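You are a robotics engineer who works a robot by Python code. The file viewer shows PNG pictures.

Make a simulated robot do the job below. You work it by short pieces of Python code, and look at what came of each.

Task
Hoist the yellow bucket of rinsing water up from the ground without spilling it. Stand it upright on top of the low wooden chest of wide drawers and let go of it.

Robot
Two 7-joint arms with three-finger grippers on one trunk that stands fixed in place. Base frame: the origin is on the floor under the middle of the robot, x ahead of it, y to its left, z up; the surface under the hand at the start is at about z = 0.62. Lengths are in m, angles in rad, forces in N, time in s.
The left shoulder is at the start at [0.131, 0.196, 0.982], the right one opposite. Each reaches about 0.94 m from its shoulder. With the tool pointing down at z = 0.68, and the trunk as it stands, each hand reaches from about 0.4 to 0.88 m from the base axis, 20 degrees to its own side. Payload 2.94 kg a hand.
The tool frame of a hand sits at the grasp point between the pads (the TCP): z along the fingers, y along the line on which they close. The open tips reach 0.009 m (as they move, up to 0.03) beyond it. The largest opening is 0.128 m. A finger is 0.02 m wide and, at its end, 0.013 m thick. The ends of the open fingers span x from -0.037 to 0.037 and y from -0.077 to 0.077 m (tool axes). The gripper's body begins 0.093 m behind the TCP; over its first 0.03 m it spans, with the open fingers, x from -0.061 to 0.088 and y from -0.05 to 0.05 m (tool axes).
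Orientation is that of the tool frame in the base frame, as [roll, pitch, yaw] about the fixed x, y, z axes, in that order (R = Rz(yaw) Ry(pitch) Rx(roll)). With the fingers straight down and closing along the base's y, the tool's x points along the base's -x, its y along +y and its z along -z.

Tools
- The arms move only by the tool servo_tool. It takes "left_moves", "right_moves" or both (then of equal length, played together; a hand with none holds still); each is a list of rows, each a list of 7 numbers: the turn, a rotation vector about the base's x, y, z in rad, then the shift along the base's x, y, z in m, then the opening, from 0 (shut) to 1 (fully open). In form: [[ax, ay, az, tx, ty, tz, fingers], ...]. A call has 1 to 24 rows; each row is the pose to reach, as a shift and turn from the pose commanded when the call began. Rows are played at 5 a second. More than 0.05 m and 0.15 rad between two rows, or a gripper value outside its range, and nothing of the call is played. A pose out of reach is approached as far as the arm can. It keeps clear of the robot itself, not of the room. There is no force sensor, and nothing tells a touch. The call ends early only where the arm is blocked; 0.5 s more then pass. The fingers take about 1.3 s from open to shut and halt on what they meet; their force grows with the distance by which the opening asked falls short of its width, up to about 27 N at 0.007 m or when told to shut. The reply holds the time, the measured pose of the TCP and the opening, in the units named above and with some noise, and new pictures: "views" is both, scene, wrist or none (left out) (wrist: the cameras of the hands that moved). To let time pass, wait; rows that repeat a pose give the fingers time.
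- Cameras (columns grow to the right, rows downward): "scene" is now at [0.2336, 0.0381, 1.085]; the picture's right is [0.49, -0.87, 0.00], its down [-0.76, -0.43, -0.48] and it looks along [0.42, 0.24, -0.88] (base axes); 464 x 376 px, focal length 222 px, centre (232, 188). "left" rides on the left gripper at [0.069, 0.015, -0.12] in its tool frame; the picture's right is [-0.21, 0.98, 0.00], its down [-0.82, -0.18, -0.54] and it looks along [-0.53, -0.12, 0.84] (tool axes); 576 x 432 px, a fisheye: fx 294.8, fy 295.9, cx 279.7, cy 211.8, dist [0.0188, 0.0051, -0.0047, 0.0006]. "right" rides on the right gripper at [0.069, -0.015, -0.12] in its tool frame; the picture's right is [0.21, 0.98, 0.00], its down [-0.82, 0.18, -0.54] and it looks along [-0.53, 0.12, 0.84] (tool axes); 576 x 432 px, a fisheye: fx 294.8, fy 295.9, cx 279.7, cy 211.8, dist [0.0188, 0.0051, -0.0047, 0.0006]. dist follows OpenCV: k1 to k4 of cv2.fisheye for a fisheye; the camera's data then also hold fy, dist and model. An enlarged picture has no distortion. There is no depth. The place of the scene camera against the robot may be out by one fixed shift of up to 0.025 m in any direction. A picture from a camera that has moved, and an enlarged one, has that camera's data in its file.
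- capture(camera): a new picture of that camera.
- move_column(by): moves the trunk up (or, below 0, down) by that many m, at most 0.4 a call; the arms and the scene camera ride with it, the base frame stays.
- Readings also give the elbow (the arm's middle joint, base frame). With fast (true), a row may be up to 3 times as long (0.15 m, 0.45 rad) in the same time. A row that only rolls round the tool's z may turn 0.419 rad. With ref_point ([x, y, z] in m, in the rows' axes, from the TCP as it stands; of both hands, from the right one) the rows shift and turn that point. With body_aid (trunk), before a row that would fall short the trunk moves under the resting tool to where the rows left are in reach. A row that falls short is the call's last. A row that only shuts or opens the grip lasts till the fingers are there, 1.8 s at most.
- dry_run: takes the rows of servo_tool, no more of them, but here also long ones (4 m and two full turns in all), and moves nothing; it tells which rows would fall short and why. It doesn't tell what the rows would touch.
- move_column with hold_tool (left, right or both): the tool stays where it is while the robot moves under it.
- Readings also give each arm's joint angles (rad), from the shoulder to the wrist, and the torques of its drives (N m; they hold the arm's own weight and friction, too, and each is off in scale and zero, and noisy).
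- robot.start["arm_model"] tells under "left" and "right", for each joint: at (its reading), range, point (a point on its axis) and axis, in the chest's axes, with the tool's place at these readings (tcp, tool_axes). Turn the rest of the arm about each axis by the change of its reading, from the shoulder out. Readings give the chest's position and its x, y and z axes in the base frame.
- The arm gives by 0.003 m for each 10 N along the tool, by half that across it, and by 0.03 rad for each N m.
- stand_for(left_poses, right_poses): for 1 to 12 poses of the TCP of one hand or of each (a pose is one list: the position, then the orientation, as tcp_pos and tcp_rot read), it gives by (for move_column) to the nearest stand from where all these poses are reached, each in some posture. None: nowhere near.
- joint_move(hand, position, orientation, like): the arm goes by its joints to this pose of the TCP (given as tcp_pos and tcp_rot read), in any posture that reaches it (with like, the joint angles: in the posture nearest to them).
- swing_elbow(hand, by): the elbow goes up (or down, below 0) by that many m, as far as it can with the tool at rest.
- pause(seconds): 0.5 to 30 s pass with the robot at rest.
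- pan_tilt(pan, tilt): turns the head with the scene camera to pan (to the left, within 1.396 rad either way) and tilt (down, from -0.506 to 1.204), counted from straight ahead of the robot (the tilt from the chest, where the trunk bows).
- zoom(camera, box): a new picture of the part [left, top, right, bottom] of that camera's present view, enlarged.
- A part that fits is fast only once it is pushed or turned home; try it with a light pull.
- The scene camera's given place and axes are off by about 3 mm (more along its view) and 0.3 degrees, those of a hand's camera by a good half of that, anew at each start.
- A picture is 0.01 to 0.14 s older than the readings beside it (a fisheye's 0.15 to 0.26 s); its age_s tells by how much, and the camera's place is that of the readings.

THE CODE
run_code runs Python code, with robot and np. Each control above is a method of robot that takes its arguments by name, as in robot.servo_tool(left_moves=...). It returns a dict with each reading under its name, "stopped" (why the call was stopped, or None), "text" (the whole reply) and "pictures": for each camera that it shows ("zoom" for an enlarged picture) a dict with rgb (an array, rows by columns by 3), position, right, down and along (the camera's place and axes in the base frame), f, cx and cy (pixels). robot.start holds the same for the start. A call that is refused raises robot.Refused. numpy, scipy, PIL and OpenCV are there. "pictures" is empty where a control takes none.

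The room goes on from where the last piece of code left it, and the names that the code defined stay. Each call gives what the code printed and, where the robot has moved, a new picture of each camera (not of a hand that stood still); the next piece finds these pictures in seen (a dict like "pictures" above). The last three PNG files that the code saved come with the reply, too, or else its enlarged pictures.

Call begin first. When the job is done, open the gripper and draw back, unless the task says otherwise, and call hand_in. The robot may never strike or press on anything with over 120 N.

Request:
begin()

```text
The code runs in /workdir/runs/start0.
t: 0.0
left_tcp_pos: [0.5219, 0.4307, 0.9594]
left_tcp_rot: [3.141, 0.0, -3.141]
left_width: 0.1278
left_joint angles: [0.965, 1.81, 0.201, 1.724, 1.827, -1.977, 0.457]
left_joint torques: [9.64, 17.94, 8.57, -1.16, -0.09, -0.08, -0.04]
left_elbow: [0.2337, 0.5413, 1.057]
right_tcp_pos: [0.5549, -0.041, 0.9415]
right_tcp_rot: [3.141, -0.001, 3.141]
right_width: 0.1277
right_joint angles: [2.159, 0.977, -0.838, 1.855, 1.763, -2.011, 1.419]
right_joint torques: [18.42, 6.81, 10.86, -0.18, 0.2, 0.15, -0.09]
right_elbow: [0.4776, -0.3378, 1.0291]
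trunk travel left (down, up): [-0.2, 0.347]
chest position: [0.0956, -0.001, 0.9984]
chest axes: [[0.7696, 0.0003, -0.6385], [-0.0004, 1.0, 0.0], [0.6385, 0.0003, 0.7696]]
head pan, tilt: [0.515, 1.068]
at 0 s; pictures: scene, right, left
```

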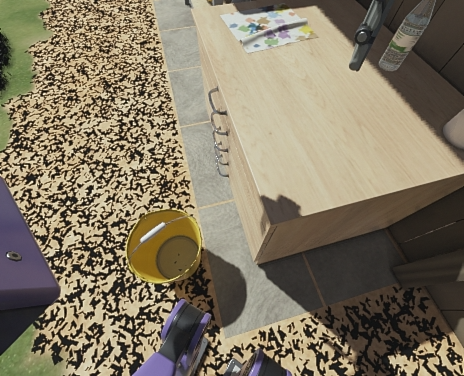

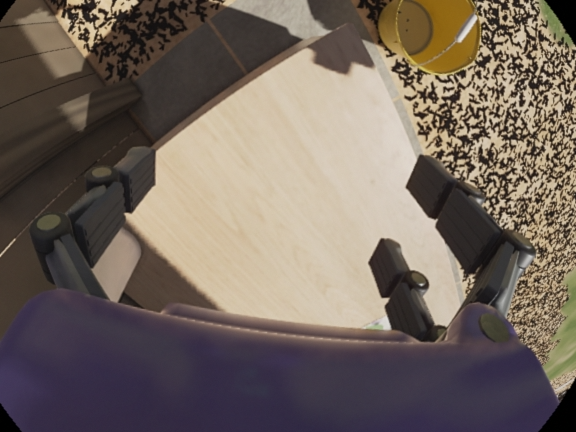

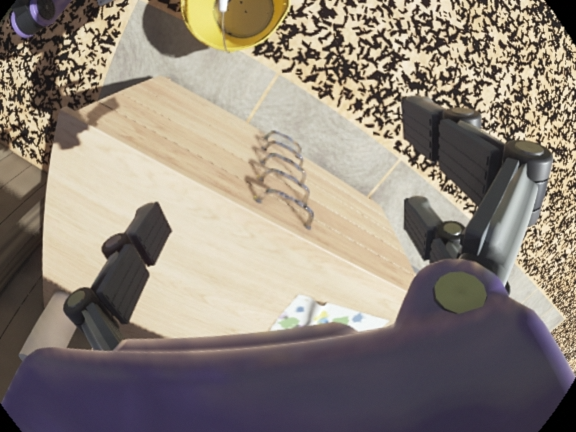

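```python
import numpy as np, json
from PIL import Image
s=robot.start
for k,v in s.items():
    if k not in('pictures','text'): print(k,v)
for k,p in s['pictures'].items():
    print(k,{a:b for a,b in p.items() if a!='rgb'})
r=robot.zoom(camera='scene',box=[110,190,230,300])
print({a:b for a,b in r['pictures']['zoom'].items() if a!='rgb'})
print(r['text'])
```

```text
stopped None
t 0.0
left_tcp_pos [0.5219, 0.4307, 0.9594]
left_tcp_rot [3.141, 0.0, -3.141]
left_width 0.1278
left_joint angles [0.965, 1.81, 0.201, 1.724, 1.827, -1.977, 0.457]
left_joint torques [9.64, 17.94, 8.57, -1.16, -0.09, -0.08, -0.04]
left_elbow [0.2337, 0.5413, 1.057]
right_tcp_pos [0.5549, -0.041, 0.9415]
right_tcp_rot [3.141, -0.001, 3.141]
right_width 0.1277
right_joint angles [2.159, 0.977, -0.838, 1.855, 1.763, -2.011, 1.419]
right_joint torques [18.42, 6.81, 10.86, -0.18, 0.2, 0.15, -0.09]
right_elbow [0.4776, -0.3378, 1.0291]
trunk travel left (down, up) [-0.2, 0.347]
chest position [0.0956, -0.001, 0.9984]
chest axes [[0.7696, 0.0003, -0.6385], [-0.0004, 1.0, 0.0], [0.6385, 0.0003, 0.7696]]
head pan, tilt [0.515, 1.068]
arm_model {'left': {'at': [0.96517, 1.8106, 0.20106, 1.72439, 1.82823, -1.97816, 0.45658], 'range': [[-1.15192, 2.96706], [-0.40143, 2.56563], [-2.56563, 2.56563], [0.03491, 2.51327], [-2.86234, 2.86234], [-2.00713, 2.00713], [-3.00197, 3.00197]], 'point': [[0.02, 0.1256, 0.0], [0.0377, 0.1958, 0.0089], [0.0431, 0.3011, 0.0375], [0.068, 0.5385, 0.1319], [0.1125, 0.5235, 0.2336], [0.1997, 0.4311, 0.4235], [0.2348, 0.4311, 0.3812]], 'axis': [[0.0, -0.9553, -0.2955], [0.5692, -0.243, 0.7855], [-0.0495, -0.9637, -0.2623], [0.9178, 0.0597, -0.3924], [-0.3816, 0.4045, -0.8311], [-0.3391, -0.8977, -0.2811], [-0.6383, 0.0, 0.7698]], 'slides': [False, False, False, False, False, False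, False], 'tcp': [0.3516, 0.4311, 0.2403], 'tool_axes': [[-0.7698, -0.0004, -0.6383], [-0.0003, 1.0, -0.0003], [0.6383, 0.0, -0.7698]]}, 'right': {'at': [2.15897, 0.97721, -0.83863, 1.85511, 1.76226, -2.00992, 1.41878], 'range': [[-1.15192, 2.96706], [-0.40143, 2.56563], [-2.56563, 2.56563], [0.03491, 2.51327], [-2.86234, 2.86234], [-2.00713, 2.00713], [-3.00197, 3.00197]], 'point': [[0.02, -0.1256, 0.0], [0.0379, -0.1887, 0.032], [0.1087, -0.2401, 0.0974], [0.2745, -0.3352, 0.2688], [0.2763, -0.2462, 0.3367], [0.2384, -0.0418, 0.4314], [0.2735, -0.0418, 0.3891]], 'axis': [[0.0, -0.9553, 0.2955], [0.5548, -0.2459, -0.7948], [0.6484, -0.4708, 0.5983], [-0.7611, -0.3836, 0.523], [-0.1658, 0.8947, 0.4148], [0.7604, -0.1519, 0.6314], [0.6388, -0.0001, -0.7693]], 'slides': [False, False, False, False, False, False, False], 'tcp': [0.3904, -0.0418, 0.2483], 'tool_axes': [[-0.7693, 0.0003, -0.6388], [0.0004, 1.0, 0.0001], [0.6388, -0.0001, -0.7693]]}}
scene {'position': array([0.2336, 0.0381, 1.085 ]), 'right': array([ 0.4925, -0.8703,  0.    ]), 'down': array([-0.7629, -0.4317, -0.4812]), 'along': array([ 0.4188,  0.237 , -0.8766]), 'f': 222.5, 'cx': 232.0, 'cy': 188.0, 'age_s': 0.108}
right {'position': array([ 0.4848, -0.0567,  1.0602]), 'right': array([-2.157e-01,  9.765e-01,  1.000e-04]), 'down': array([0.8203, 0.1811, 0.5425]), 'along': array([ 0.5298,  0.117 , -0.84  ]), 'f': 294.8, 'cx': 279.7, 'cy': 211.8, 'fy': 295.9, 'dist': array([ 0.0188,  0.0051, -0.0047,  0.0006]), 'model': 'fisheye', 'age_s': 0.167}
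left {'position': array([0.4522, 0.445 , 1.0789]), 'right': array([2.127e-01, 9.772e-01, 5.000e-04]), 'down': array([ 0.8225, -0.1794,  0.5398]), 'along': array([ 0.5275, -0.1144, -0.8418]), 'f': 294.8, 'cx': 279.7, 'cy': 211.8, 'fy': 295.9, 'dist': array([ 0.0188,  0.0051, -0.0047,  0.0006]), 'model': 'fisheye', 'age_s': 0.194}
{'position': array([0.2336, 0.0381, 1.085 ]), 'right': array([ 0.4925, -0.8703,  0.    ]), 'down': array([-0.7629, -0.4317, -0.4812]), 'along': array([ 0.4188,  0.237 , -0.8766]), 'f': 760.6, 'cx': 443.9, 'cy': -6.8, 'age_s': 0.108}
3.42 times; it has an f, cx and cy of its own
at 0 s; pictures: 002_zoom.png
```

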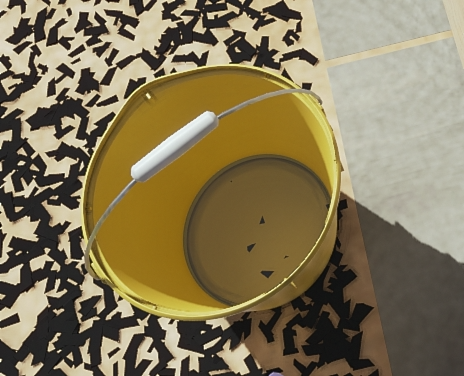

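```python
import cv2
from scipy.spatial.transform import Rotation as Rot
np.set_printoptions(precision=4,suppress=True)
def ray(p,u,v):
    if p.get('model')=='fisheye':
        K=np.array([[p['f'],0,p['cx']],[0,p['fy'],p['cy']],[0,0,1]])
        xd=(u-p['cx'])/p['f']; yd=(v-p['cy'])/p['fy']
        td=np.hypot(xd,yd); th=td; k=p['dist']
        for i in range(30):
            th=td/(1+k[0]*th**2+k[1]*th**4+k[2]*th**6+k[3]*th**8)
        s=np.sin(th)/max(td,1e-9)
        d=xd*s*p['right']+yd*s*p['down']+np.cos(th)*p['along']
    else:
        d=(u-p['cx'])/p['f']*p['right']+(v-p['cy'])/p.get('fy',p['f'])*p['down']+p['along']
    return np.array(p['position']),d/np.linalg.norm(d)
def proj(p,X):
    X=np.atleast_2d(X)-p['position']
    x=X@p['right'];y=X@p['down'];z=X@p['along']
    if p.get('model')=='fisheye':
        r=np.hypot(x,y);th=np.arctan2(r,z);k=p['dist']
        td=th*(1+k[0]*th**2+k[1]*th**4+k[2]*th**6+k[3]*th**8)
        return np.c_[p['cx']+p['f']*td*x/r,p['cy']+p['fy']*td*y/r]
    return np.c_[p['cx']+p['f']*x/z,p['cy']+p.get('fy',p['f'])*y/z]
def onz(p,u,v,z):
    o,d=ray(p,u,v); return o+d*(z-o[2])/d[2]
def tri(obs):
    A=np.zeros((3,3));b=np.zeros(3);L=[]
    for p,u,v in obs:
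        o,d=ray(p,u,v);M=np.eye(3)-np.outer(d,d);A+=M;b+=M@o;L.append((o,M))
    X=np.linalg.solve(A,b)
    return X,[float(np.linalg.norm(M@(X-o))) for o,M in L]
def save(p,name,scale=1):
    im=Image.fromarray(np.asarray(p['rgb']).astype('uint8'))
    if scale!=1: im=im.resize((int(im.width*scale),int(im.height*scale)),Image.LANCZOS)
    im.save(name)
Z={}
Z['s0']=r['pictures']['zoom']
Z['r0']=robot.zoom(camera='right',box=[370,0,490,90])['pictures']['zoom']
Z['l0']=robot.zoom(camera='left',box=[170,0,300,90])['pictures']['zoom']
for k in Z: print(k,{a:b for a,b in Z[k].items() if a!='rgb'})
S0=s['pictures']
save(S0['scene'],'scene0.png',2.5)
save(Z['r0'],'r0.png');save(Z['l0'],'l0.png')
```

```text
s0 {'position': array([0.2336, 0.0381, 1.085 ]), 'right': array([ 0.4925, -0.8703,  0.    ]), 'down': array([-0.7629, -0.4317, -0.4812]), 'along': array([ 0.4188,  0.237 , -0.8766]), 'f': 760.6, 'cx': 443.9, 'cy': -6.8, 'age_s': 0.108}
r0 {'position': array([ 0.4848, -0.0567,  1.0602]), 'right': array([-0.2157,  0.9765,  0.0001]), 'down': array([0.8203, 0.1811, 0.5425]), 'along': array([ 0.5298,  0.117 , -0.84  ]), 'f': 773.9, 'cx': -258.8, 'cy': 880.2, 'age_s': 0.167}
l0 {'position': array([0.4522, 0.445 , 1.0789]), 'right': array([0.2127, 0.9772, 0.0005]), 'down': array([ 0.8225, -0.1794,  0.5398]), 'along': array([ 0.5275, -0.1144, -0.8418]), 'f': 1039.7, 'cx': 489.9, 'cy': 985.7, 'age_s': 0.194}
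at 0 s; pictures: scene0.png, r0.png, l0.png
```

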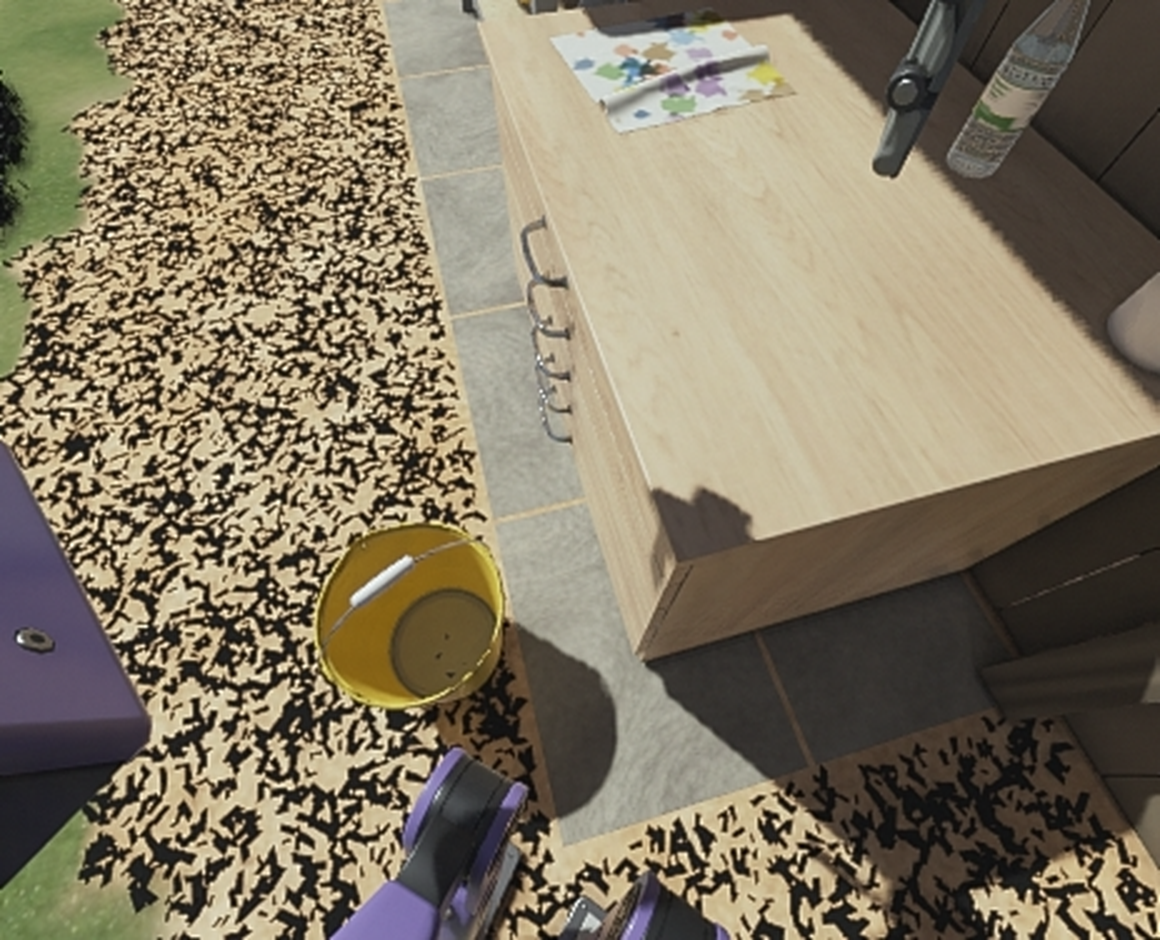

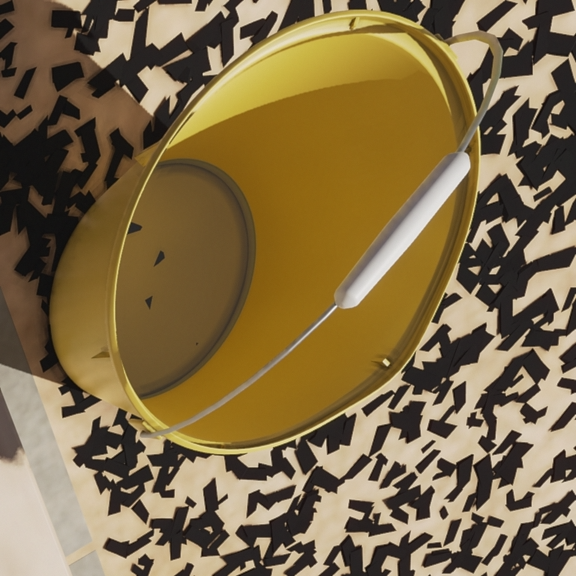

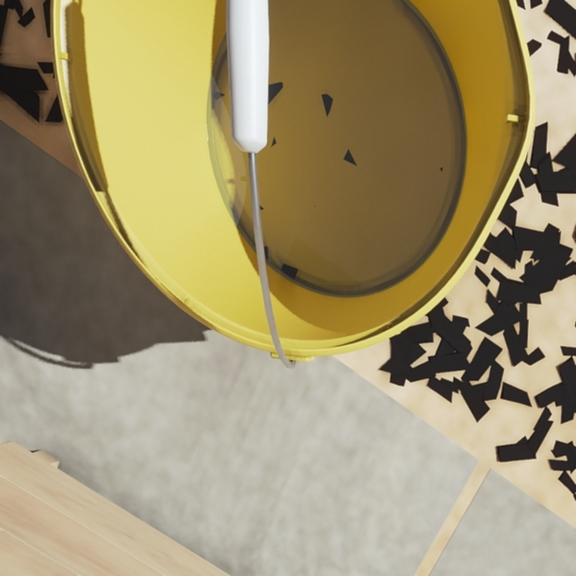

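```python
# grip ends
A=tri([(Z['s0'],215,118),(Z['r0'],340,303),(Z['l0'],251,150)]);print('gripA',A)
B=tri([(Z['s0'],135,175),(Z['r0'],464,156)]);print('gripB',B)
print('pivA',tri([(Z['s0'],321,102),(Z['r0'],145,433),(Z['l0'],291,362)]))
print('pivB',tri([(Z['s0'],97,278),(Z['r0'],450,40)]))
print('spout nub',tri([(Z['s0'],149,97),(Z['r0'],385,363),(Z['l0'],512,119)]))
print('other nub',tri([(Z['s0'],287,258),(Z['l0'],64,57)]))
print('chip',tri([(Z['s0'],262,220),(Z['r0'],149,302),(Z['l0'],349,158)]))
sc=S0['scene']
for n,(u,v) in dict(corner=(680,562),farleft=(480,22),right=(1160,432),farright=(790,15)).items():
    print(n,onz(sc,u/2.5,v/2.5,0.62))
print('floorcorner',onz(sc,645/2.5,660/2.5,0))
print('corner tri',tri([(sc,680/2.5,562/2.5),(S0['right'],350,23),(S0['left'],58,109)]))
print('bottle',onz(sc,972/2.5,165/2.5,0.62),'pot',onz(sc,1140/2.5,340/2.5,0.62))
for u,v in [(550,38),(620,132),(795,95),(720,10)]: print('cloth',onz(sc,u/2.5,v/2.5,0.62))
for u,v in [(455,750),(525,790),(650,875)]: print('wheel',onz(sc,u/2.5,v/2.5,0.1))
```

```text
gripA (array([0.3476, 0.344 , 0.3876]), [0.010120793058149235, 0.0030561819354470135, 0.007277802460510678])
gripB (array([0.2591, 0.3886, 0.3664]), [0.0024833780941482635, 0.0024833780941484114])
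pivA (array([0.443 , 0.3113, 0.2511]), [0.008405816717867411, 0.0026338559053830667, 0.005926498555019023])
pivB (array([0.1587, 0.4211, 0.2249]), [0.0013856268311114887, 0.0013856268311114228])
spout nub (array([0.3496, 0.4849, 0.2571]), [0.009362065096382752, 0.0031826008643961, 0.006404993687451445])
other nub (array([0.2755, 0.2373, 0.2975]), [0.0033591543117995866, 0.0033591543117995476])
chip (array([0.3173, 0.3623, 0.0166]), [0.00971030470668303, 0.0037542103312765, 0.006098653757039693])
corner [0.419  0.0425 0.62  ]
farleft [1.1318 0.7428 0.62  ]
right [ 0.7762 -0.3152  0.62  ]
farright [1.4166 0.2899 0.62  ]
floorcorner [0.4585 0.0254 0.    ]
corner tri (array([0.429 , 0.036 , 0.6176]), [0.010691157552269277, 0.004611458775301703, 0.0071240083145790506])
bottle [ 1.1322 -0.0678  0.62  ] pot [ 0.8987 -0.2895  0.62  ]
cloth [1.1441 0.6107 0.62  ]
cloth [0.9641 0.3857 0.62  ]
cloth [1.1797 0.1995 0.62  ]
cloth [1.3737 0.4024 0.62  ]
wheel [0.1668 0.2276 0.1   ]
wheel [0.1749 0.1019 0.1   ]
wheel [ 0.1736 -0.1119  0.1   ]
at 0 s; pictures: none, as the robot has not moved
```

```python
V={}
for n,(pa,ti) in dict(a=(0,0.6),b=(-0.9,0.7),c=(1.1,0.9)).items():
    r=robot.pan_tilt(pan=pa,tilt=ti)
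    V[n]=r['pictures']['scene'];save(V[n],f'v{n}.png',2)
    print({a:b for a,b in V[n].items() if a!='rgb'})
```

```text
{'position': array([0.2753, 0.    , 1.1292]), 'right': array([ 0.0003, -1.    ,  0.    ]), 'down': array([-0.5664, -0.0001, -0.8241]), 'along': array([ 0.8241,  0.0002, -0.5664]), 'f': 222.5, 'cx': 232.0, 'cy': 188.0, 'age_s': 0.117}
{'position': array([ 0.2312, -0.0815,  1.119 ]), 'right': array([-0.7824, -0.6227,  0.    ]), 'down': array([-0.4005,  0.5032, -0.7658]), 'along': array([ 0.4769, -0.5992, -0.6431]), 'f': 222.5, 'cx': 232.0, 'cy': 188.0, 'age_s': 0.088}
{'position': array([0.2076, 0.0812, 1.0993]), 'right': array([ 0.8915, -0.453 ,  0.    ]), 'down': array([-0.3546, -0.6978, -0.6224]), 'along': array([ 0.2819,  0.5548, -0.7827]), 'f': 222.5, 'cx': 232.0, 'cy': 188.0, 'age_s': 0.089}
at 5 s; pictures: scene, va.png, vb.png, vc.png
```

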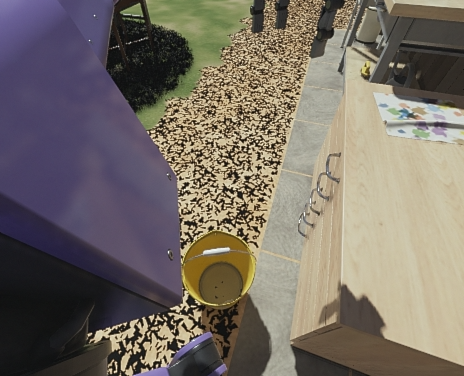

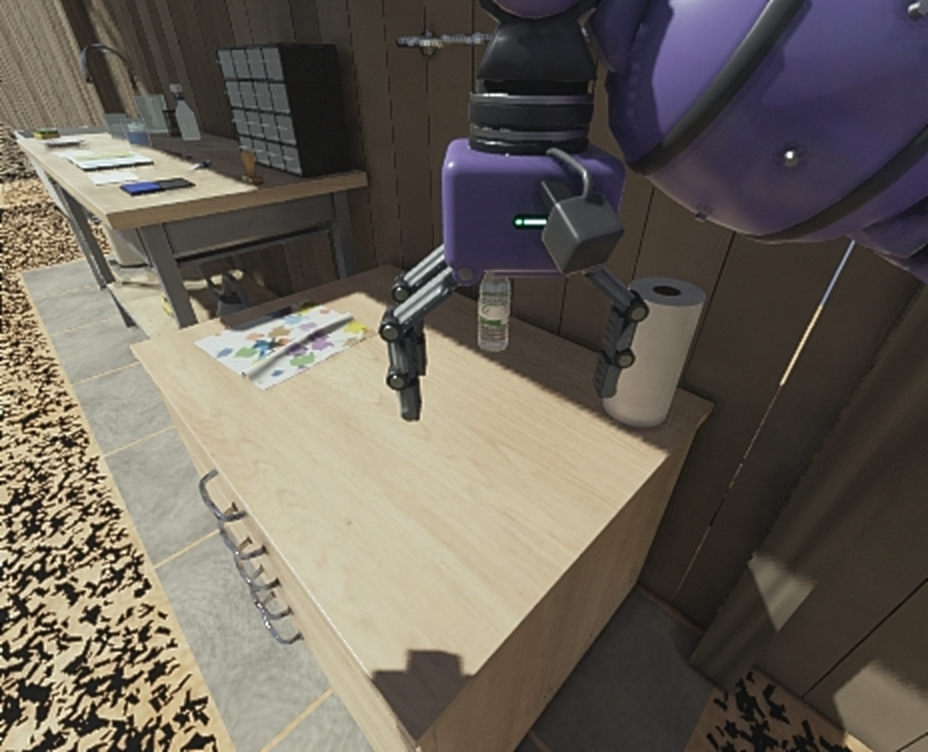

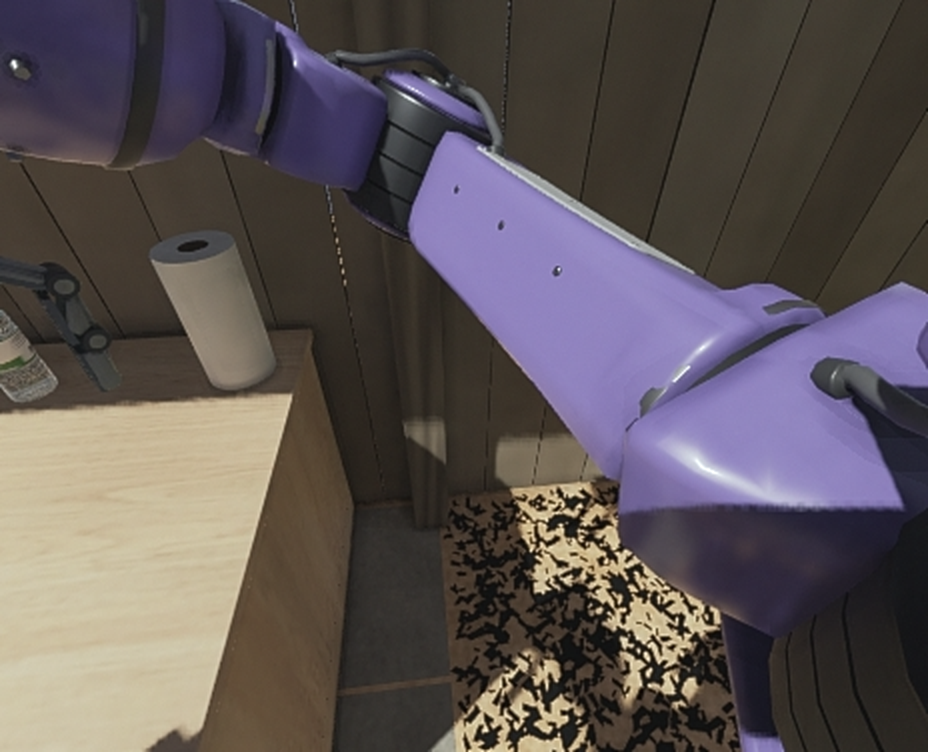

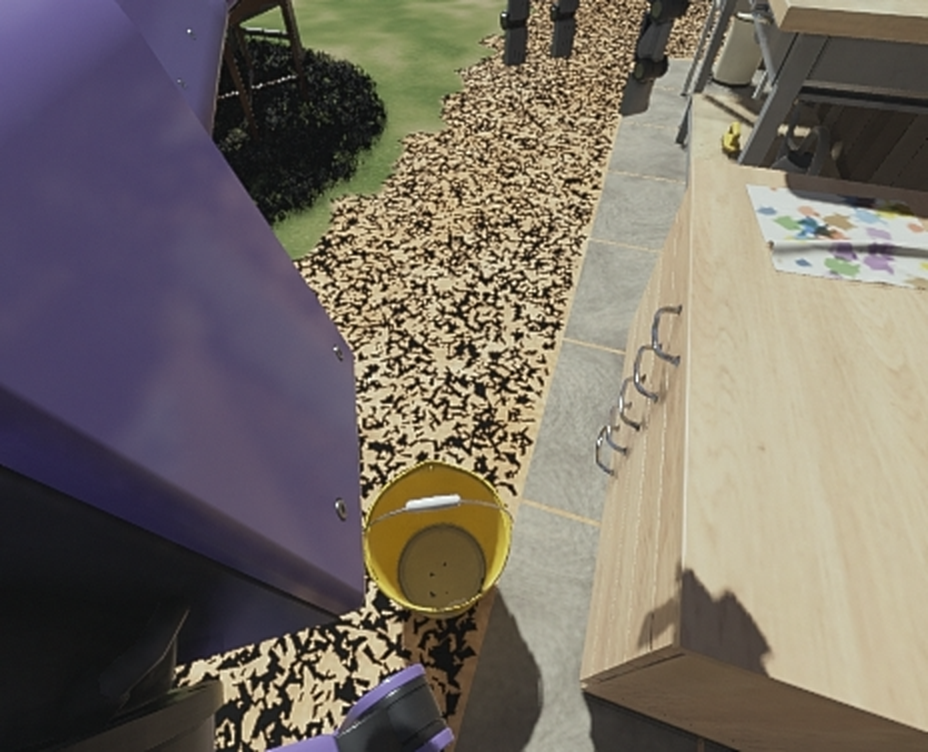

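```python
def Rdown(yawdeg):
    return Rot.from_euler('z',yawdeg,degrees=True)*Rot.from_matrix(np.diag([-1,1,-1.]))
def pose(p,R): return list(map(float,p))+list(map(float,R.as_euler('xyz')))
for name,P in dict(pick=[pose([0.305,0.365,0.37],Rdown(-22))],
                   pickabove=[pose([0.305,0.365,0.37],Rdown(-22)),pose([0.305,0.365,0.7],Rdown(-22))],
                   high=[pose([0.35,0.42,1.08],Rdown(-22))],
                   place=[pose([0.72,0.06,1.0],Rdown(-22)),pose([0.72,0.06,1.12],Rdown(-22))],
                   place2=[pose([0.72,0.06,1.0],Rdown(-60)),pose([0.72,0.06,1.12],Rdown(-60))]).items():
    try:
        r=robot.stand_for(left_poses=P);print(name,r['text'])
    except Exception as e: print(name,e)
for n,(u,v) in dict(backcorner=(712,403),roll=(635,415),bottle=(492,345),corner=(418,745),farleft=(133,346),farback=(390,265)).items():
    print(n,onz(V['a'],u/2,v/2,0.62))
for n,(u,v) in dict(post1=(418,528),post2=(447,527),wall=(600,480),wall0=(355,503)).items():
    print(n,onz(V['b'],u/2,v/2,0))
```

```text
pick by: 0.0
pickabove by: 0.1
high by: 0.0
place by: 0.2
place2 by: 0.2
backcorner [ 0.9278 -0.4602  0.62  ]
roll [ 0.8929 -0.3062  0.62  ]
bottle [ 1.1392 -0.0627  0.62  ]
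corner [0.4197 0.0422 0.62  ]
farleft [1.1346 0.7416 0.62  ]
farback [1.6375 0.235  0.62  ]
post1 [ 0.7519 -0.5304  0.    ]
post2 [ 0.6908 -0.583   0.    ]
wall [ 0.4275 -0.9961  0.    ]
wall0 [ 0.951  -0.4751  0.    ]
at 5 s; pictures: scene
```

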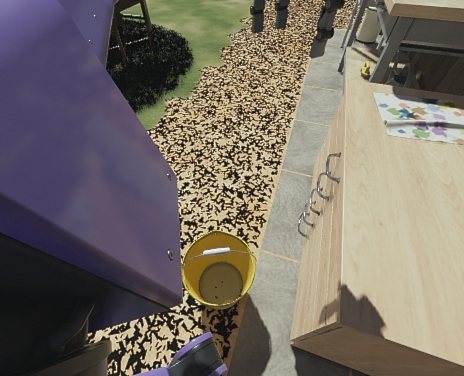

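```python
last=robot.pause(seconds=0.5)
def cur(h='left'):
    return np.array(last[h+'_tcp_pos']),Rot.from_euler('xyz',last[h+'_tcp_rot'])
def show(r,h='left'):
    print('stopped:',r['stopped'],'t',r.get('t'))
    for k in ['tcp_pos','tcp_rot','width','joint angles','joint torques','elbow']:
        print(' ',h,k,r.get(h+'_'+k))
    print('  chest',r.get('chest position'),r.get('chest axes',[None])[0],'travel',r.get('trunk travel left (down, up)'))
def mkrows(dp,dR,g,n,smooth=True):
    rv=dR.as_rotvec();rows=[]
    for i in range(1,n+1):
        t=i/n
        if smooth: t=0.5-0.5*np.cos(np.pi*t)
        rows.append(list(map(float,rv*t))+list(map(float,np.array(dp)*t))+[float(g)])
    return rows
def rows_to(p,R,g,h='left',step=0.035,n=None):
    p0,R0=cur(h)
    dp=np.array(p)-p0; dR=(R*R0.inv()) if R is not None else Rot.identity()
    if n is None: n=int(max(2,np.ceil(1.571*np.linalg.norm(dp)/step),np.ceil(1.571*dR.magnitude()/0.12)))
    return mkrows(dp,dR,g,min(n,24))
def go(p,R,g,h='left',step=0.035,n=None,views=None,**kw):
    global last
    rows=rows_to(p,R,g,h,step,n)
    a={h+'_moves':rows};a.update(kw)
    if views: a['views']=views
    last=robot.servo_tool(**a);show(last,h);return last
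def dry(p,R,g=1,h='left'):
    r=robot.dry_run(**{h+'_moves':rows_to(p,R,g,h)});print(r['text']);return r
AM=s['arm_model']
def fk(h,q,rd=None):
    rd=rd or last
    m=AM[h];pts=np.array(m['point']+[m['tcp']]);ax=np.array(m['axis']);T=np.array(m['tool_axes']).T
    ax=ax/np.linalg.norm(ax,axis=1)[:,None]
    for i in range(7):
        R=Rot.from_rotvec(ax[i]*(q[i]-m['at'][i])).as_matrix()
        pts[i+1:]=(pts[i+1:]-pts[i])@R.T+pts[i]; ax[i+1:]=ax[i+1:]@R.T; T=R@T
    C=np.array(rd['chest axes']).T;c=np.array(rd['chest position'])
    return pts@C.T+c,ax@C.T,C@T
print(fk('left',last['left_joint angles']))
dry([0.36,0.38,0.72],Rdown(-22))
```

```text
(array([[0.111 , 0.1246, 0.9856],
       [0.1303, 0.1948, 0.9812],
       [0.1527, 0.3001, 0.9997],
       [0.2322, 0.5375, 1.0563],
       [0.3314, 0.5226, 1.1061],
       [0.5198, 0.4303, 1.1966],
       [0.5199, 0.4303, 1.1416],
       [0.52  , 0.4303, 0.9586]]), array([[-0.1887, -0.9553, -0.2274],
       [ 0.9396, -0.243 ,  0.2409],
       [-0.2057, -0.9638, -0.1697],
       [ 0.4555,  0.0592, -0.8882],
       [-0.8246,  0.404 , -0.396 ],
       [-0.4398, -0.8981, -0.0002],
       [-0.0009,  0.0002,  1.    ]]), array([[-1.    , -0.0016,  0.0009],
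       [-0.0016,  1.    , -0.0002],
       [-0.0009, -0.0002, -1.    ]]))
every row is in reach
at 6 s; pictures: scene
```

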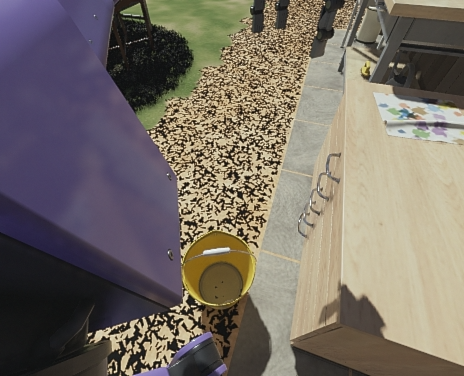

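```python
r=go([0.36,0.38,0.72],Rdown(-22),1,views='both')
W1=r['pictures']
print(r['text'])
```

```text
stopped: None t 9.0
  left tcp_pos [0.3586, 0.381, 0.7214]
  left tcp_rot [3.14, 0.0, 2.759]
  left width 0.1278
  left joint angles [-0.086, 1.321, 0.778, 2.417, 1.452, -1.682, 0.262]
  left joint torques [1.07, 10.81, 7.05, 1.37, -0.13, 0.05, 0.01]
  left elbow [0.0742, 0.5556, 0.9248]
  chest [0.0976, -0.0003, 0.9949] [0.7674, 0.0, -0.6412] travel [-0.2, 0.347]
t: 9.0
left_tcp_pos: [0.3586, 0.381, 0.7214]
left_tcp_rot: [3.14, 0.0, 2.759]
left_width: 0.1278
left_joint angles: [-0.086, 1.321, 0.778, 2.417, 1.452, -1.682, 0.262]
left_joint torques: [1.07, 10.81, 7.05, 1.37, -0.13, 0.05, 0.01]
left_elbow: [0.0742, 0.5556, 0.9248]
right_tcp_pos: [0.5548, -0.041, 0.9416]
right_tcp_rot: [3.141, -0.001, 3.141]
right_width: 0.1277
right_joint angles: [2.168, 0.976, -0.833, 1.854, 1.768, -2.018, 1.422]
right_joint torques: [18.02, 7.17, 10.63, -1.06, 0.18, 0.11, -0.14]
right_elbow: [0.4807, -0.3384, 1.0278]
left joints allow a turn about the tool's z of: [3.142, -2.793]
trunk travel left (down, up): [-0.2, 0.347]
chest position: [0.0976, -0.0003, 0.9949]
chest axes: [[0.7674, 0.0, -0.6412], [0.0, 1.0, 0.0], [0.6412, 0.0, 0.7674]]
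head pan, tilt: [1.101, 0.899]
at 9 s; pictures: scene, left
```

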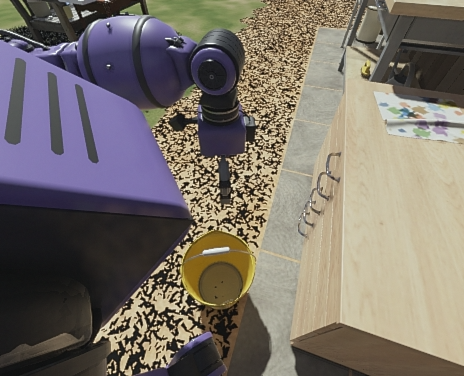

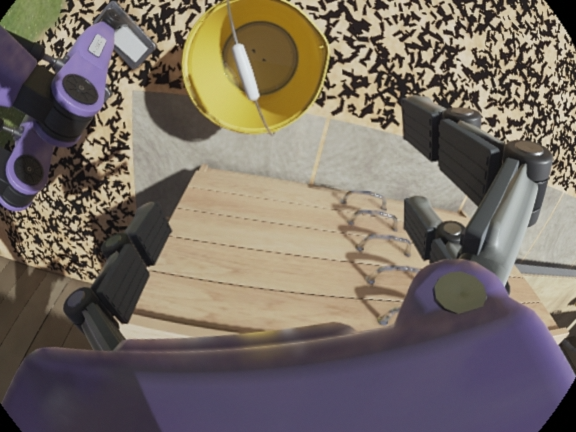

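```python
Z['l1']=robot.zoom(camera='left',box=[175,0,335,145])['pictures']['zoom']
Z['s1']=robot.zoom(camera='scene',box=[170,222,270,312])['pictures']['zoom']
save(Z['l1'],'l1.png',1.6);save(Z['s1'],'s1.png',2)
for k in ['l1','s1']: print(k,Z[k]['rgb'].shape,{a:b for a,b in Z[k].items() if a!='rgb'})
```

```text
l1 (576, 576, 3) {'position': array([0.3005, 0.421 , 0.8418]), 'right': array([0.5632, 0.8263, 0.0031]), 'down': array([ 0.6941, -0.4752,  0.5407]), 'along': array([ 0.4482, -0.3024, -0.8412]), 'f': 852.7, 'cx': 381.5, 'cy': 770.7, 'age_s': 0.206}
s1 (376, 464, 3) {'position': array([0.2089, 0.0812, 1.0952]), 'right': array([ 0.8915, -0.4529,  0.0001]), 'down': array([-0.3545, -0.6979, -0.6224]), 'along': array([ 0.2819,  0.5548, -0.7827]), 'f': 929.6, 'cx': 282.1, 'cy': -142.0, 'age_s': 0.087}
at 9 s; pictures: l1.png, s1.png
```

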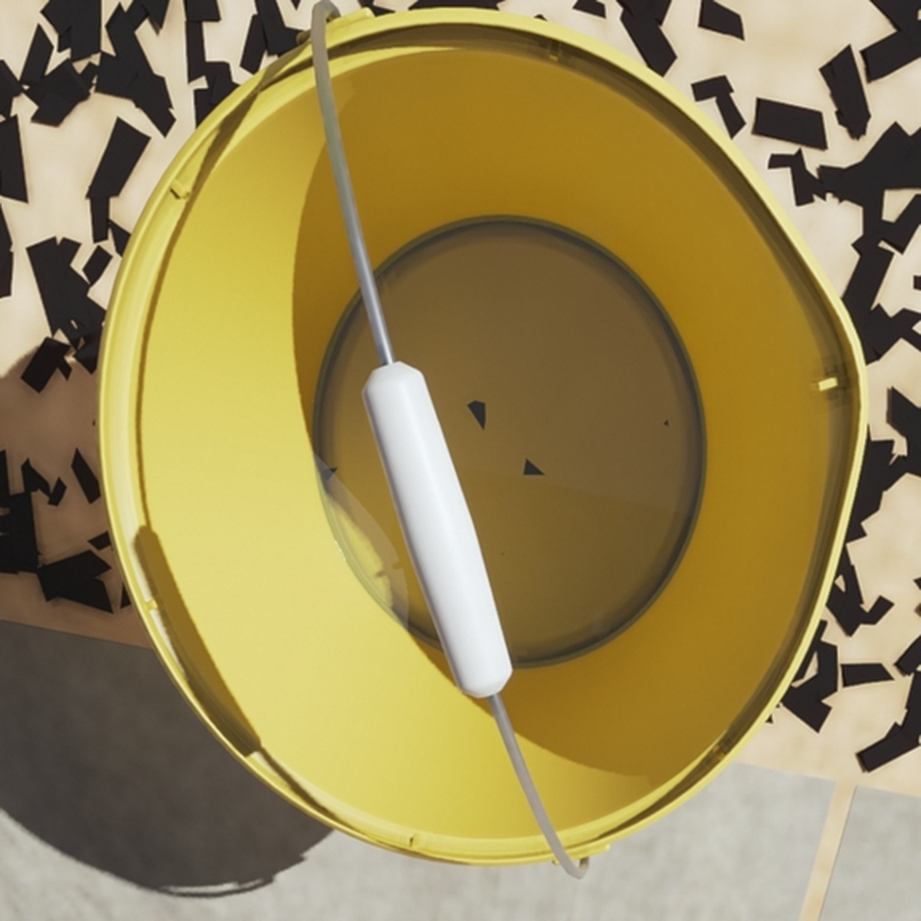

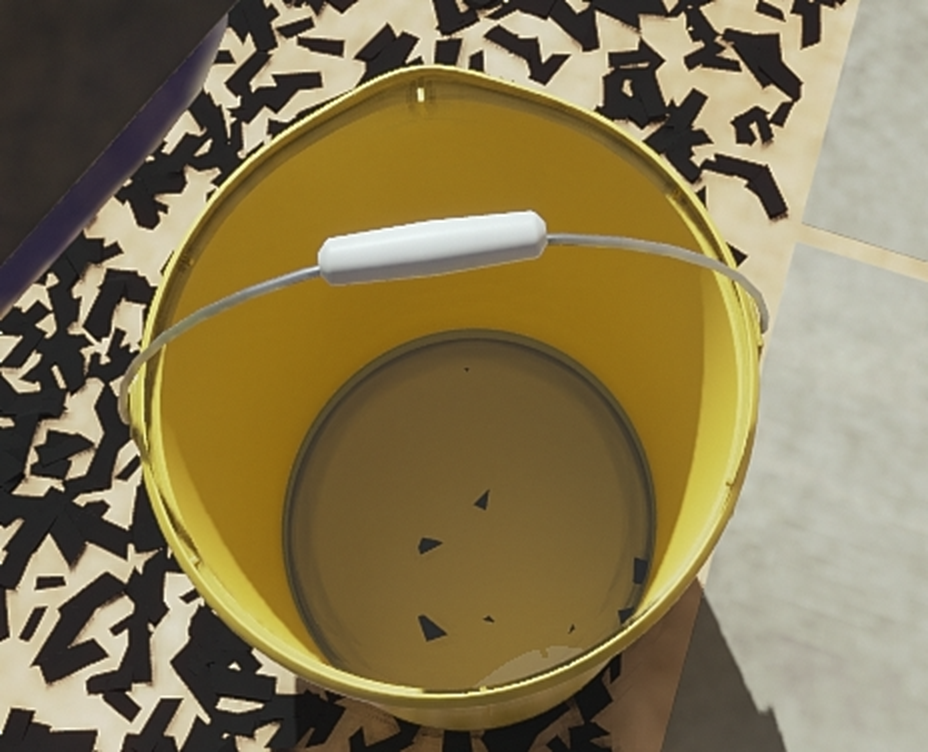

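```python
from scipy.optimize import least_squares
obs=dict(
 gA=[('s0',215,118),('r0',340,303),('l0',251,150),('l1',492/1.6,693/1.6),('s1',546/2,236/2)],
 gB=[('s0',135,175),('r0',464,156),('l1',390/1.6,367/1.6),('s1',320/2,267/2)],
 pA=[('s0',321,102),('r0',145,433),('l0',291,362),('l1',580/1.6,872/1.6),('s1',765/2,328/2)],
 nub=[('s0',149,97),('r0',385,363),('l0',512,119),('l1',826/1.6,384/1.6),('s1',421/2,95/2)],
 chip=[('s0',262,220),('r0',149,302),('l0',349,158),('l1',532/1.6,468/1.6),('s1',484/2,501/2)],
 chip2=[('s0',251,247),('r0',159,258),('l0',327,103),('l1',478/1.6,412/1.6),('s1',428/2,545/2)],
 dot=[('s0',231,181),('r0',197,344),('l0',441,169),('l1',666/1.6,423/1.6),('s1',467/2,369/2)],
 pB=[('s0',97,278),('r0',450,40),('l1',335/1.6,15/1.6),('s1',135/2,428/2)])
def sh(p,off):
    q=dict(p);q['position']=np.array(p['position'])+off;return q
def res(off):
    out=[]
    for k,o in obs.items():
        oo=[((sh(Z[c],off) if c[0]=='s' else Z[c]),u,v) for c,u,v in o]
        X,e=tri(oo)
        for p,u,v in oo:
            o_,d=ray(p,u,v);out+=list(np.cross(X-o_,d))
    return out
OFF=least_squares(res,np.zeros(3)).x;print('off',OFF)
P={}
for k,o in obs.items():
    X,e=tri([((sh(Z[c],OFF) if c[0]=='s' else Z[c]),u,v) for c,u,v in o]);P[k]=X
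    print(k,X,np.array(e),'wrist only',tri([(Z[c],u,v) for c,u,v in o if c[0]!='s'])[0])
G=(P['gA']+P['gB'])/2;d=P['gA']-P['gB'];print('grip',G,np.linalg.norm(d),np.degrees(np.arctan2(d[1],d[0])))
d=P['pA']-P['pB'];print('piv',(P['pA']+P['pB'])/2,np.linalg.norm(d),np.degrees(np.arctan2(d[1],d[0])))
# water circle
def circ(p,pts,z):
    X=np.array([onz(p,u,v,z)[:2] for u,v in pts])
    a=np.linalg.lstsq(np.c_[2*X,np.ones(len(X))],(X**2).sum(1),rcond=None)[0]
    return a[:2],np.sqrt(a[2]+a[0]**2+a[1]**2)
for z in (0.01,0.03,0.05):
    print(z,circ(Z['l1'],np.array([(510,215),(707,440),(520,667),(314,440),(650,282)])/1.6,z),circ(sh(Z['s1'],OFF),np.array([(470,329),(283,530),(657,520),(340,385),(600,382)])/2,z))
for z in (0.24,0.26,0.28):
    print(z,circ(Z['l1'],np.array([(460,8),(99,400),(480,865),(200,715),(190,135)])/1.6,z),circ(sh(Z['s1'],OFF),np.array([(140,400),(450,703),(760,400),(215,610),(690,585)])/2,z))
```

```text
off [ 0.0119 -0.0132  0.0115]
gA [0.3525 0.3407 0.3904] [0.0007 0.0017 0.0014 0.0015 0.0013] wrist only [0.3528 0.3405 0.3906]
gB [0.2681 0.3698 0.3923] [0.0035 0.0011 0.0008 0.0032] wrist only [0.2679 0.3697 0.392 ]
pA [0.4476 0.3062 0.2577] [0.0023 0.0023 0.0023 0.0024 0.002 ] wrist only [0.4474 0.3068 0.2595]
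nub [0.3535 0.4817 0.2612] [0.0017 0.0011 0.002  0.0012 0.0026] wrist only [0.3534 0.4815 0.2591]
chip [0.3207 0.3595 0.0165] [0.0027 0.0008 0.0018 0.0017 0.002 ] wrist only [0.3204 0.3595 0.0154]
chip2 [0.2839 0.3519 0.0153] [0.0027 0.0007 0.0018 0.0008 0.003 ] wrist only [0.2839 0.3517 0.0146]
dot [0.3433 0.4298 0.0178] [0.0025 0.0008 0.0015 0.0012 0.0021] wrist only [0.3431 0.4297 0.0162]
pB [0.1721 0.3998 0.2549] [0.0013 0.0027 0.0024 0.0045] wrist only [0.1732 0.4007 0.2584]
grip [0.3103 0.3552 0.3914] 0.08931147813699103 -19.049425961421296
piv [0.3099 0.353  0.2563] 0.29098876899524245 -18.766368115062527
0.01 (array([0.3099, 0.3544]), np.float64(0.10417640819426184)) (array([0.3091, 0.3593]), np.float64(0.10488156195040309))
0.03 (array([0.3097, 0.356 ]), np.float64(0.10167156548701722)) (array([0.3075, 0.354 ]), np.float64(0.10296884250447401))
0.05 (array([0.3095, 0.3576]), np.float64(0.09916672277977386)) (array([0.3059, 0.3487]), np.float64(0.1010561230585463))
0.24 (array([0.3109, 0.3529]), np.float64(0.14443944630692857)) (array([0.3116, 0.363 ]), np.float64(0.14414432774157915))
0.26 (array([0.3105, 0.3551]), np.float64(0.13963919883910111)) (array([0.3095, 0.3561]), np.float64(0.1408179514416055))
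0.28 (array([0.3102, 0.3574]), np.float64(0.13483895137127383)) (array([0.3074, 0.3493]), np.float64(0.13749157514163254))
at 9 s; pictures: none, as the robot has not moved
```

```python
r=robot.pan_tilt(pan=-0.1,tilt=0.6)
ims=[]
for g in (1,0.5,0.16,0):
    last=robot.servo_tool(right_moves=[[0,0,0,0,0,0,g]]*2)
    z=robot.zoom(camera='scene',box=[165,105,345,250])['pictures']['zoom'];ims.append(z['rgb'])
    print(g,last['right_width'],last['right_tcp_pos'],proj(sh(z,OFF),last['right_tcp_pos']))
Image.fromarray(np.vstack([np.hstack(ims[:2]),np.hstack(ims[2:])]).astype('uint8')).save('close.png')
```

```text
1 0.1277 [0.5549, -0.041, 0.9416] [[156.1499 232.2555]]
0.5 0.064 [0.5549, -0.041, 0.9416] [[156.1368 232.1999]]
0.16 0.0203 [0.5549, -0.041, 0.9416] [[156.1499 232.2555]]
0 0.0002 [0.5549, -0.041, 0.9416] [[156.1499 232.2555]]
at 20 s; pictures: scene, right, close.png
```

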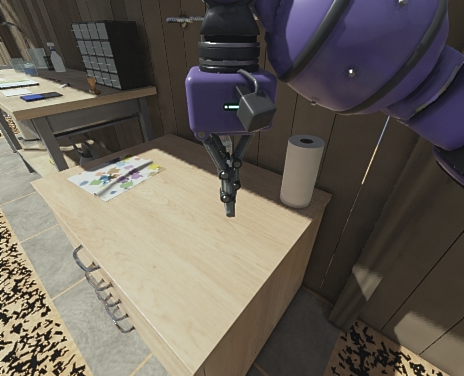

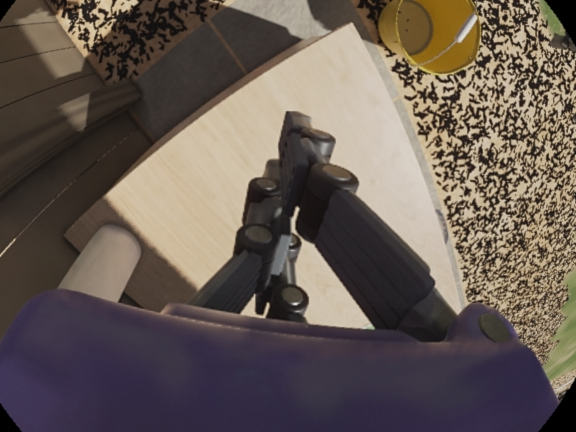

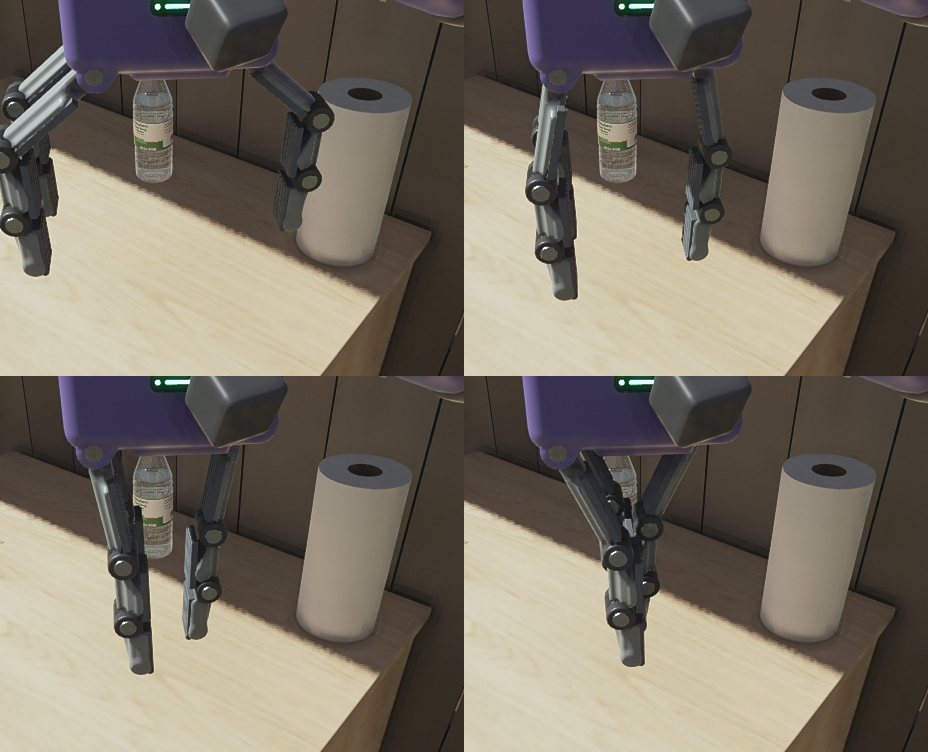

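```python
last=robot.servo_tool(right_moves=[[0,0,0,0,0,0,1]]*2)
dry([0.36,-0.36,0.86],Rdown(0),1,'right')
dry([0.33,-0.42,0.84],Rdown(0),1,'right')
```

```text
every row is in reach
every row is in reach
at 23 s; pictures: scene, right
```

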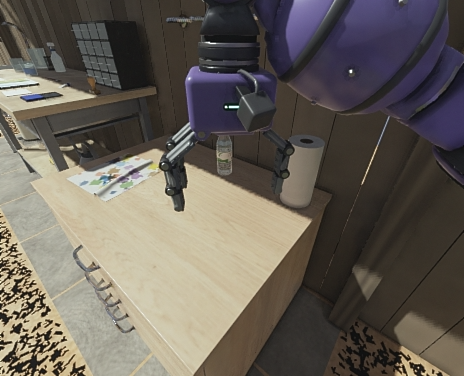

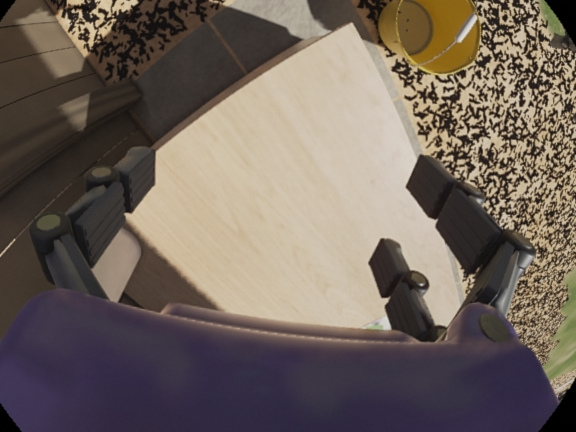

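```python
go([0.38,-0.33,0.86],Rdown(0),1,'right')
last=robot.move_column(by=0.22);show(last);show(last,'right')
print(fk('left',last['left_joint angles'])[0])
for p in ([0.70,0.04,1.10],[0.70,0.04,1.0],[0.68,0.05,1.10],[0.74,0.06,1.10]):
    for y in(-19,-60):
        print(p,y);dry(p,Rdown(y))
```

```text
stopped: None t 27.0
  right tcp_pos [0.3817, -0.3311, 0.8594]
  right tcp_rot [3.141, -0.001, 3.141]
  right width 0.128
  right joint angles [1.955, 2.255, -1.098, 2.463, 1.972, -1.459, 0.723]
  right joint torques [3.72, 7.09, 8.73, -4.03, 0.21, -0.05, -0.07]
  right elbow [0.1125, -0.5328, 1.1247]
  chest [0.0973, -0.0004, 1.0004] [0.7697, 0.0, -0.6384] travel [-0.2, 0.347]
stopped: None t 30.1
  left tcp_pos [0.3592, 0.3796, 0.941]
  left tcp_rot [3.141, 0.002, 2.759]
  left width 0.1278
  left joint angles [-0.03, 1.433, 0.489, 2.306, 1.468, -1.634, 0.278]
  left joint torques [3.75, 12.56, 8.4, 1.64, -0.05, -0.13, -0.02]
  left elbow [0.0721, 0.5611, 1.1581]
  chest [0.0517, 0.0005, 1.211] [0.8888, 0.0, -0.4582] travel [-0.42, 0.127]
stopped: None t 30.1
  right tcp_pos [0.3813, -0.3302, 1.0786]
  right tcp_rot [3.141, -0.001, 3.141]
  right width 0.128
  right joint angles [1.201, 2.145, -0.623, 2.323, 2.019, -1.36, 0.684]
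  right joint torques [6.13, 14.04, 9.1, -5.04, 0.29, 0.26, -0.11]
  right elbow [0.1067, -0.5193, 1.3755]
  chest [0.0517, 0.0005, 1.211] [0.8888, 0.0, -0.4582] travel [-0.42, 0.127]
[[0.0695 0.1261 1.2018]
 [0.0689 0.199  1.2021]
 [0.0608 0.3072 1.1894]
 [0.0731 0.5619 1.1593]
 [0.1772 0.5206 1.163 ]
 [0.3575 0.3811 1.1775]
 [0.3577 0.3813 1.1226]
 [0.3581 0.3817 0.9396]]
[0.7, 0.04, 1.1] -19
every row is in reach
[0.7, 0.04, 1.1] -60
every row is in reach
[0.7, 0.04, 1.0] -19
every row is in reach
[0.7, 0.04, 1.0] -60
every row is in reach
[0.68, 0.05, 1.1] -19
every row is in reach
[0.68, 0.05, 1.1] -60
every row is in reach
[0.74, 0.06, 1.1] -19
every row is in reach
[0.74, 0.06, 1.1] -60
every row is in reach
at 30 s; pictures: scene, right, left
```

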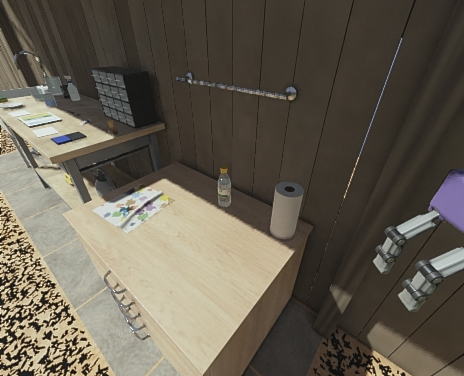

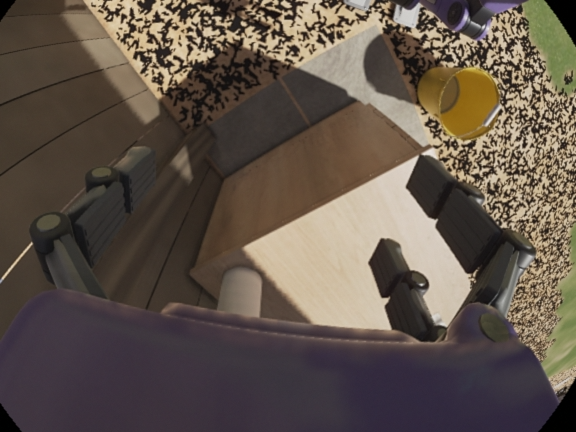

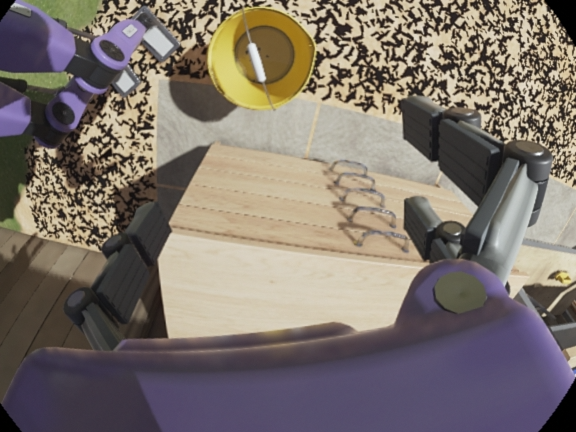

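```python
H0=dict(seen)
Z['r2']=robot.zoom(camera='right',box=[340,90,460,180])['pictures']['zoom']
Z['l2']=robot.zoom(camera='left',box=[140,130,260,260])['pictures']['zoom']
r=robot.pan_tilt(pan=0.15,tilt=1.0);V['d']=r['pictures']['scene']
save(Z['r2'],'r2.png');save(Z['l2'],'l2.png');save(V['d'],'vd.png',2)
```

```text
at 31 s; pictures: scene, r2.png, l2.png, vd.png
```

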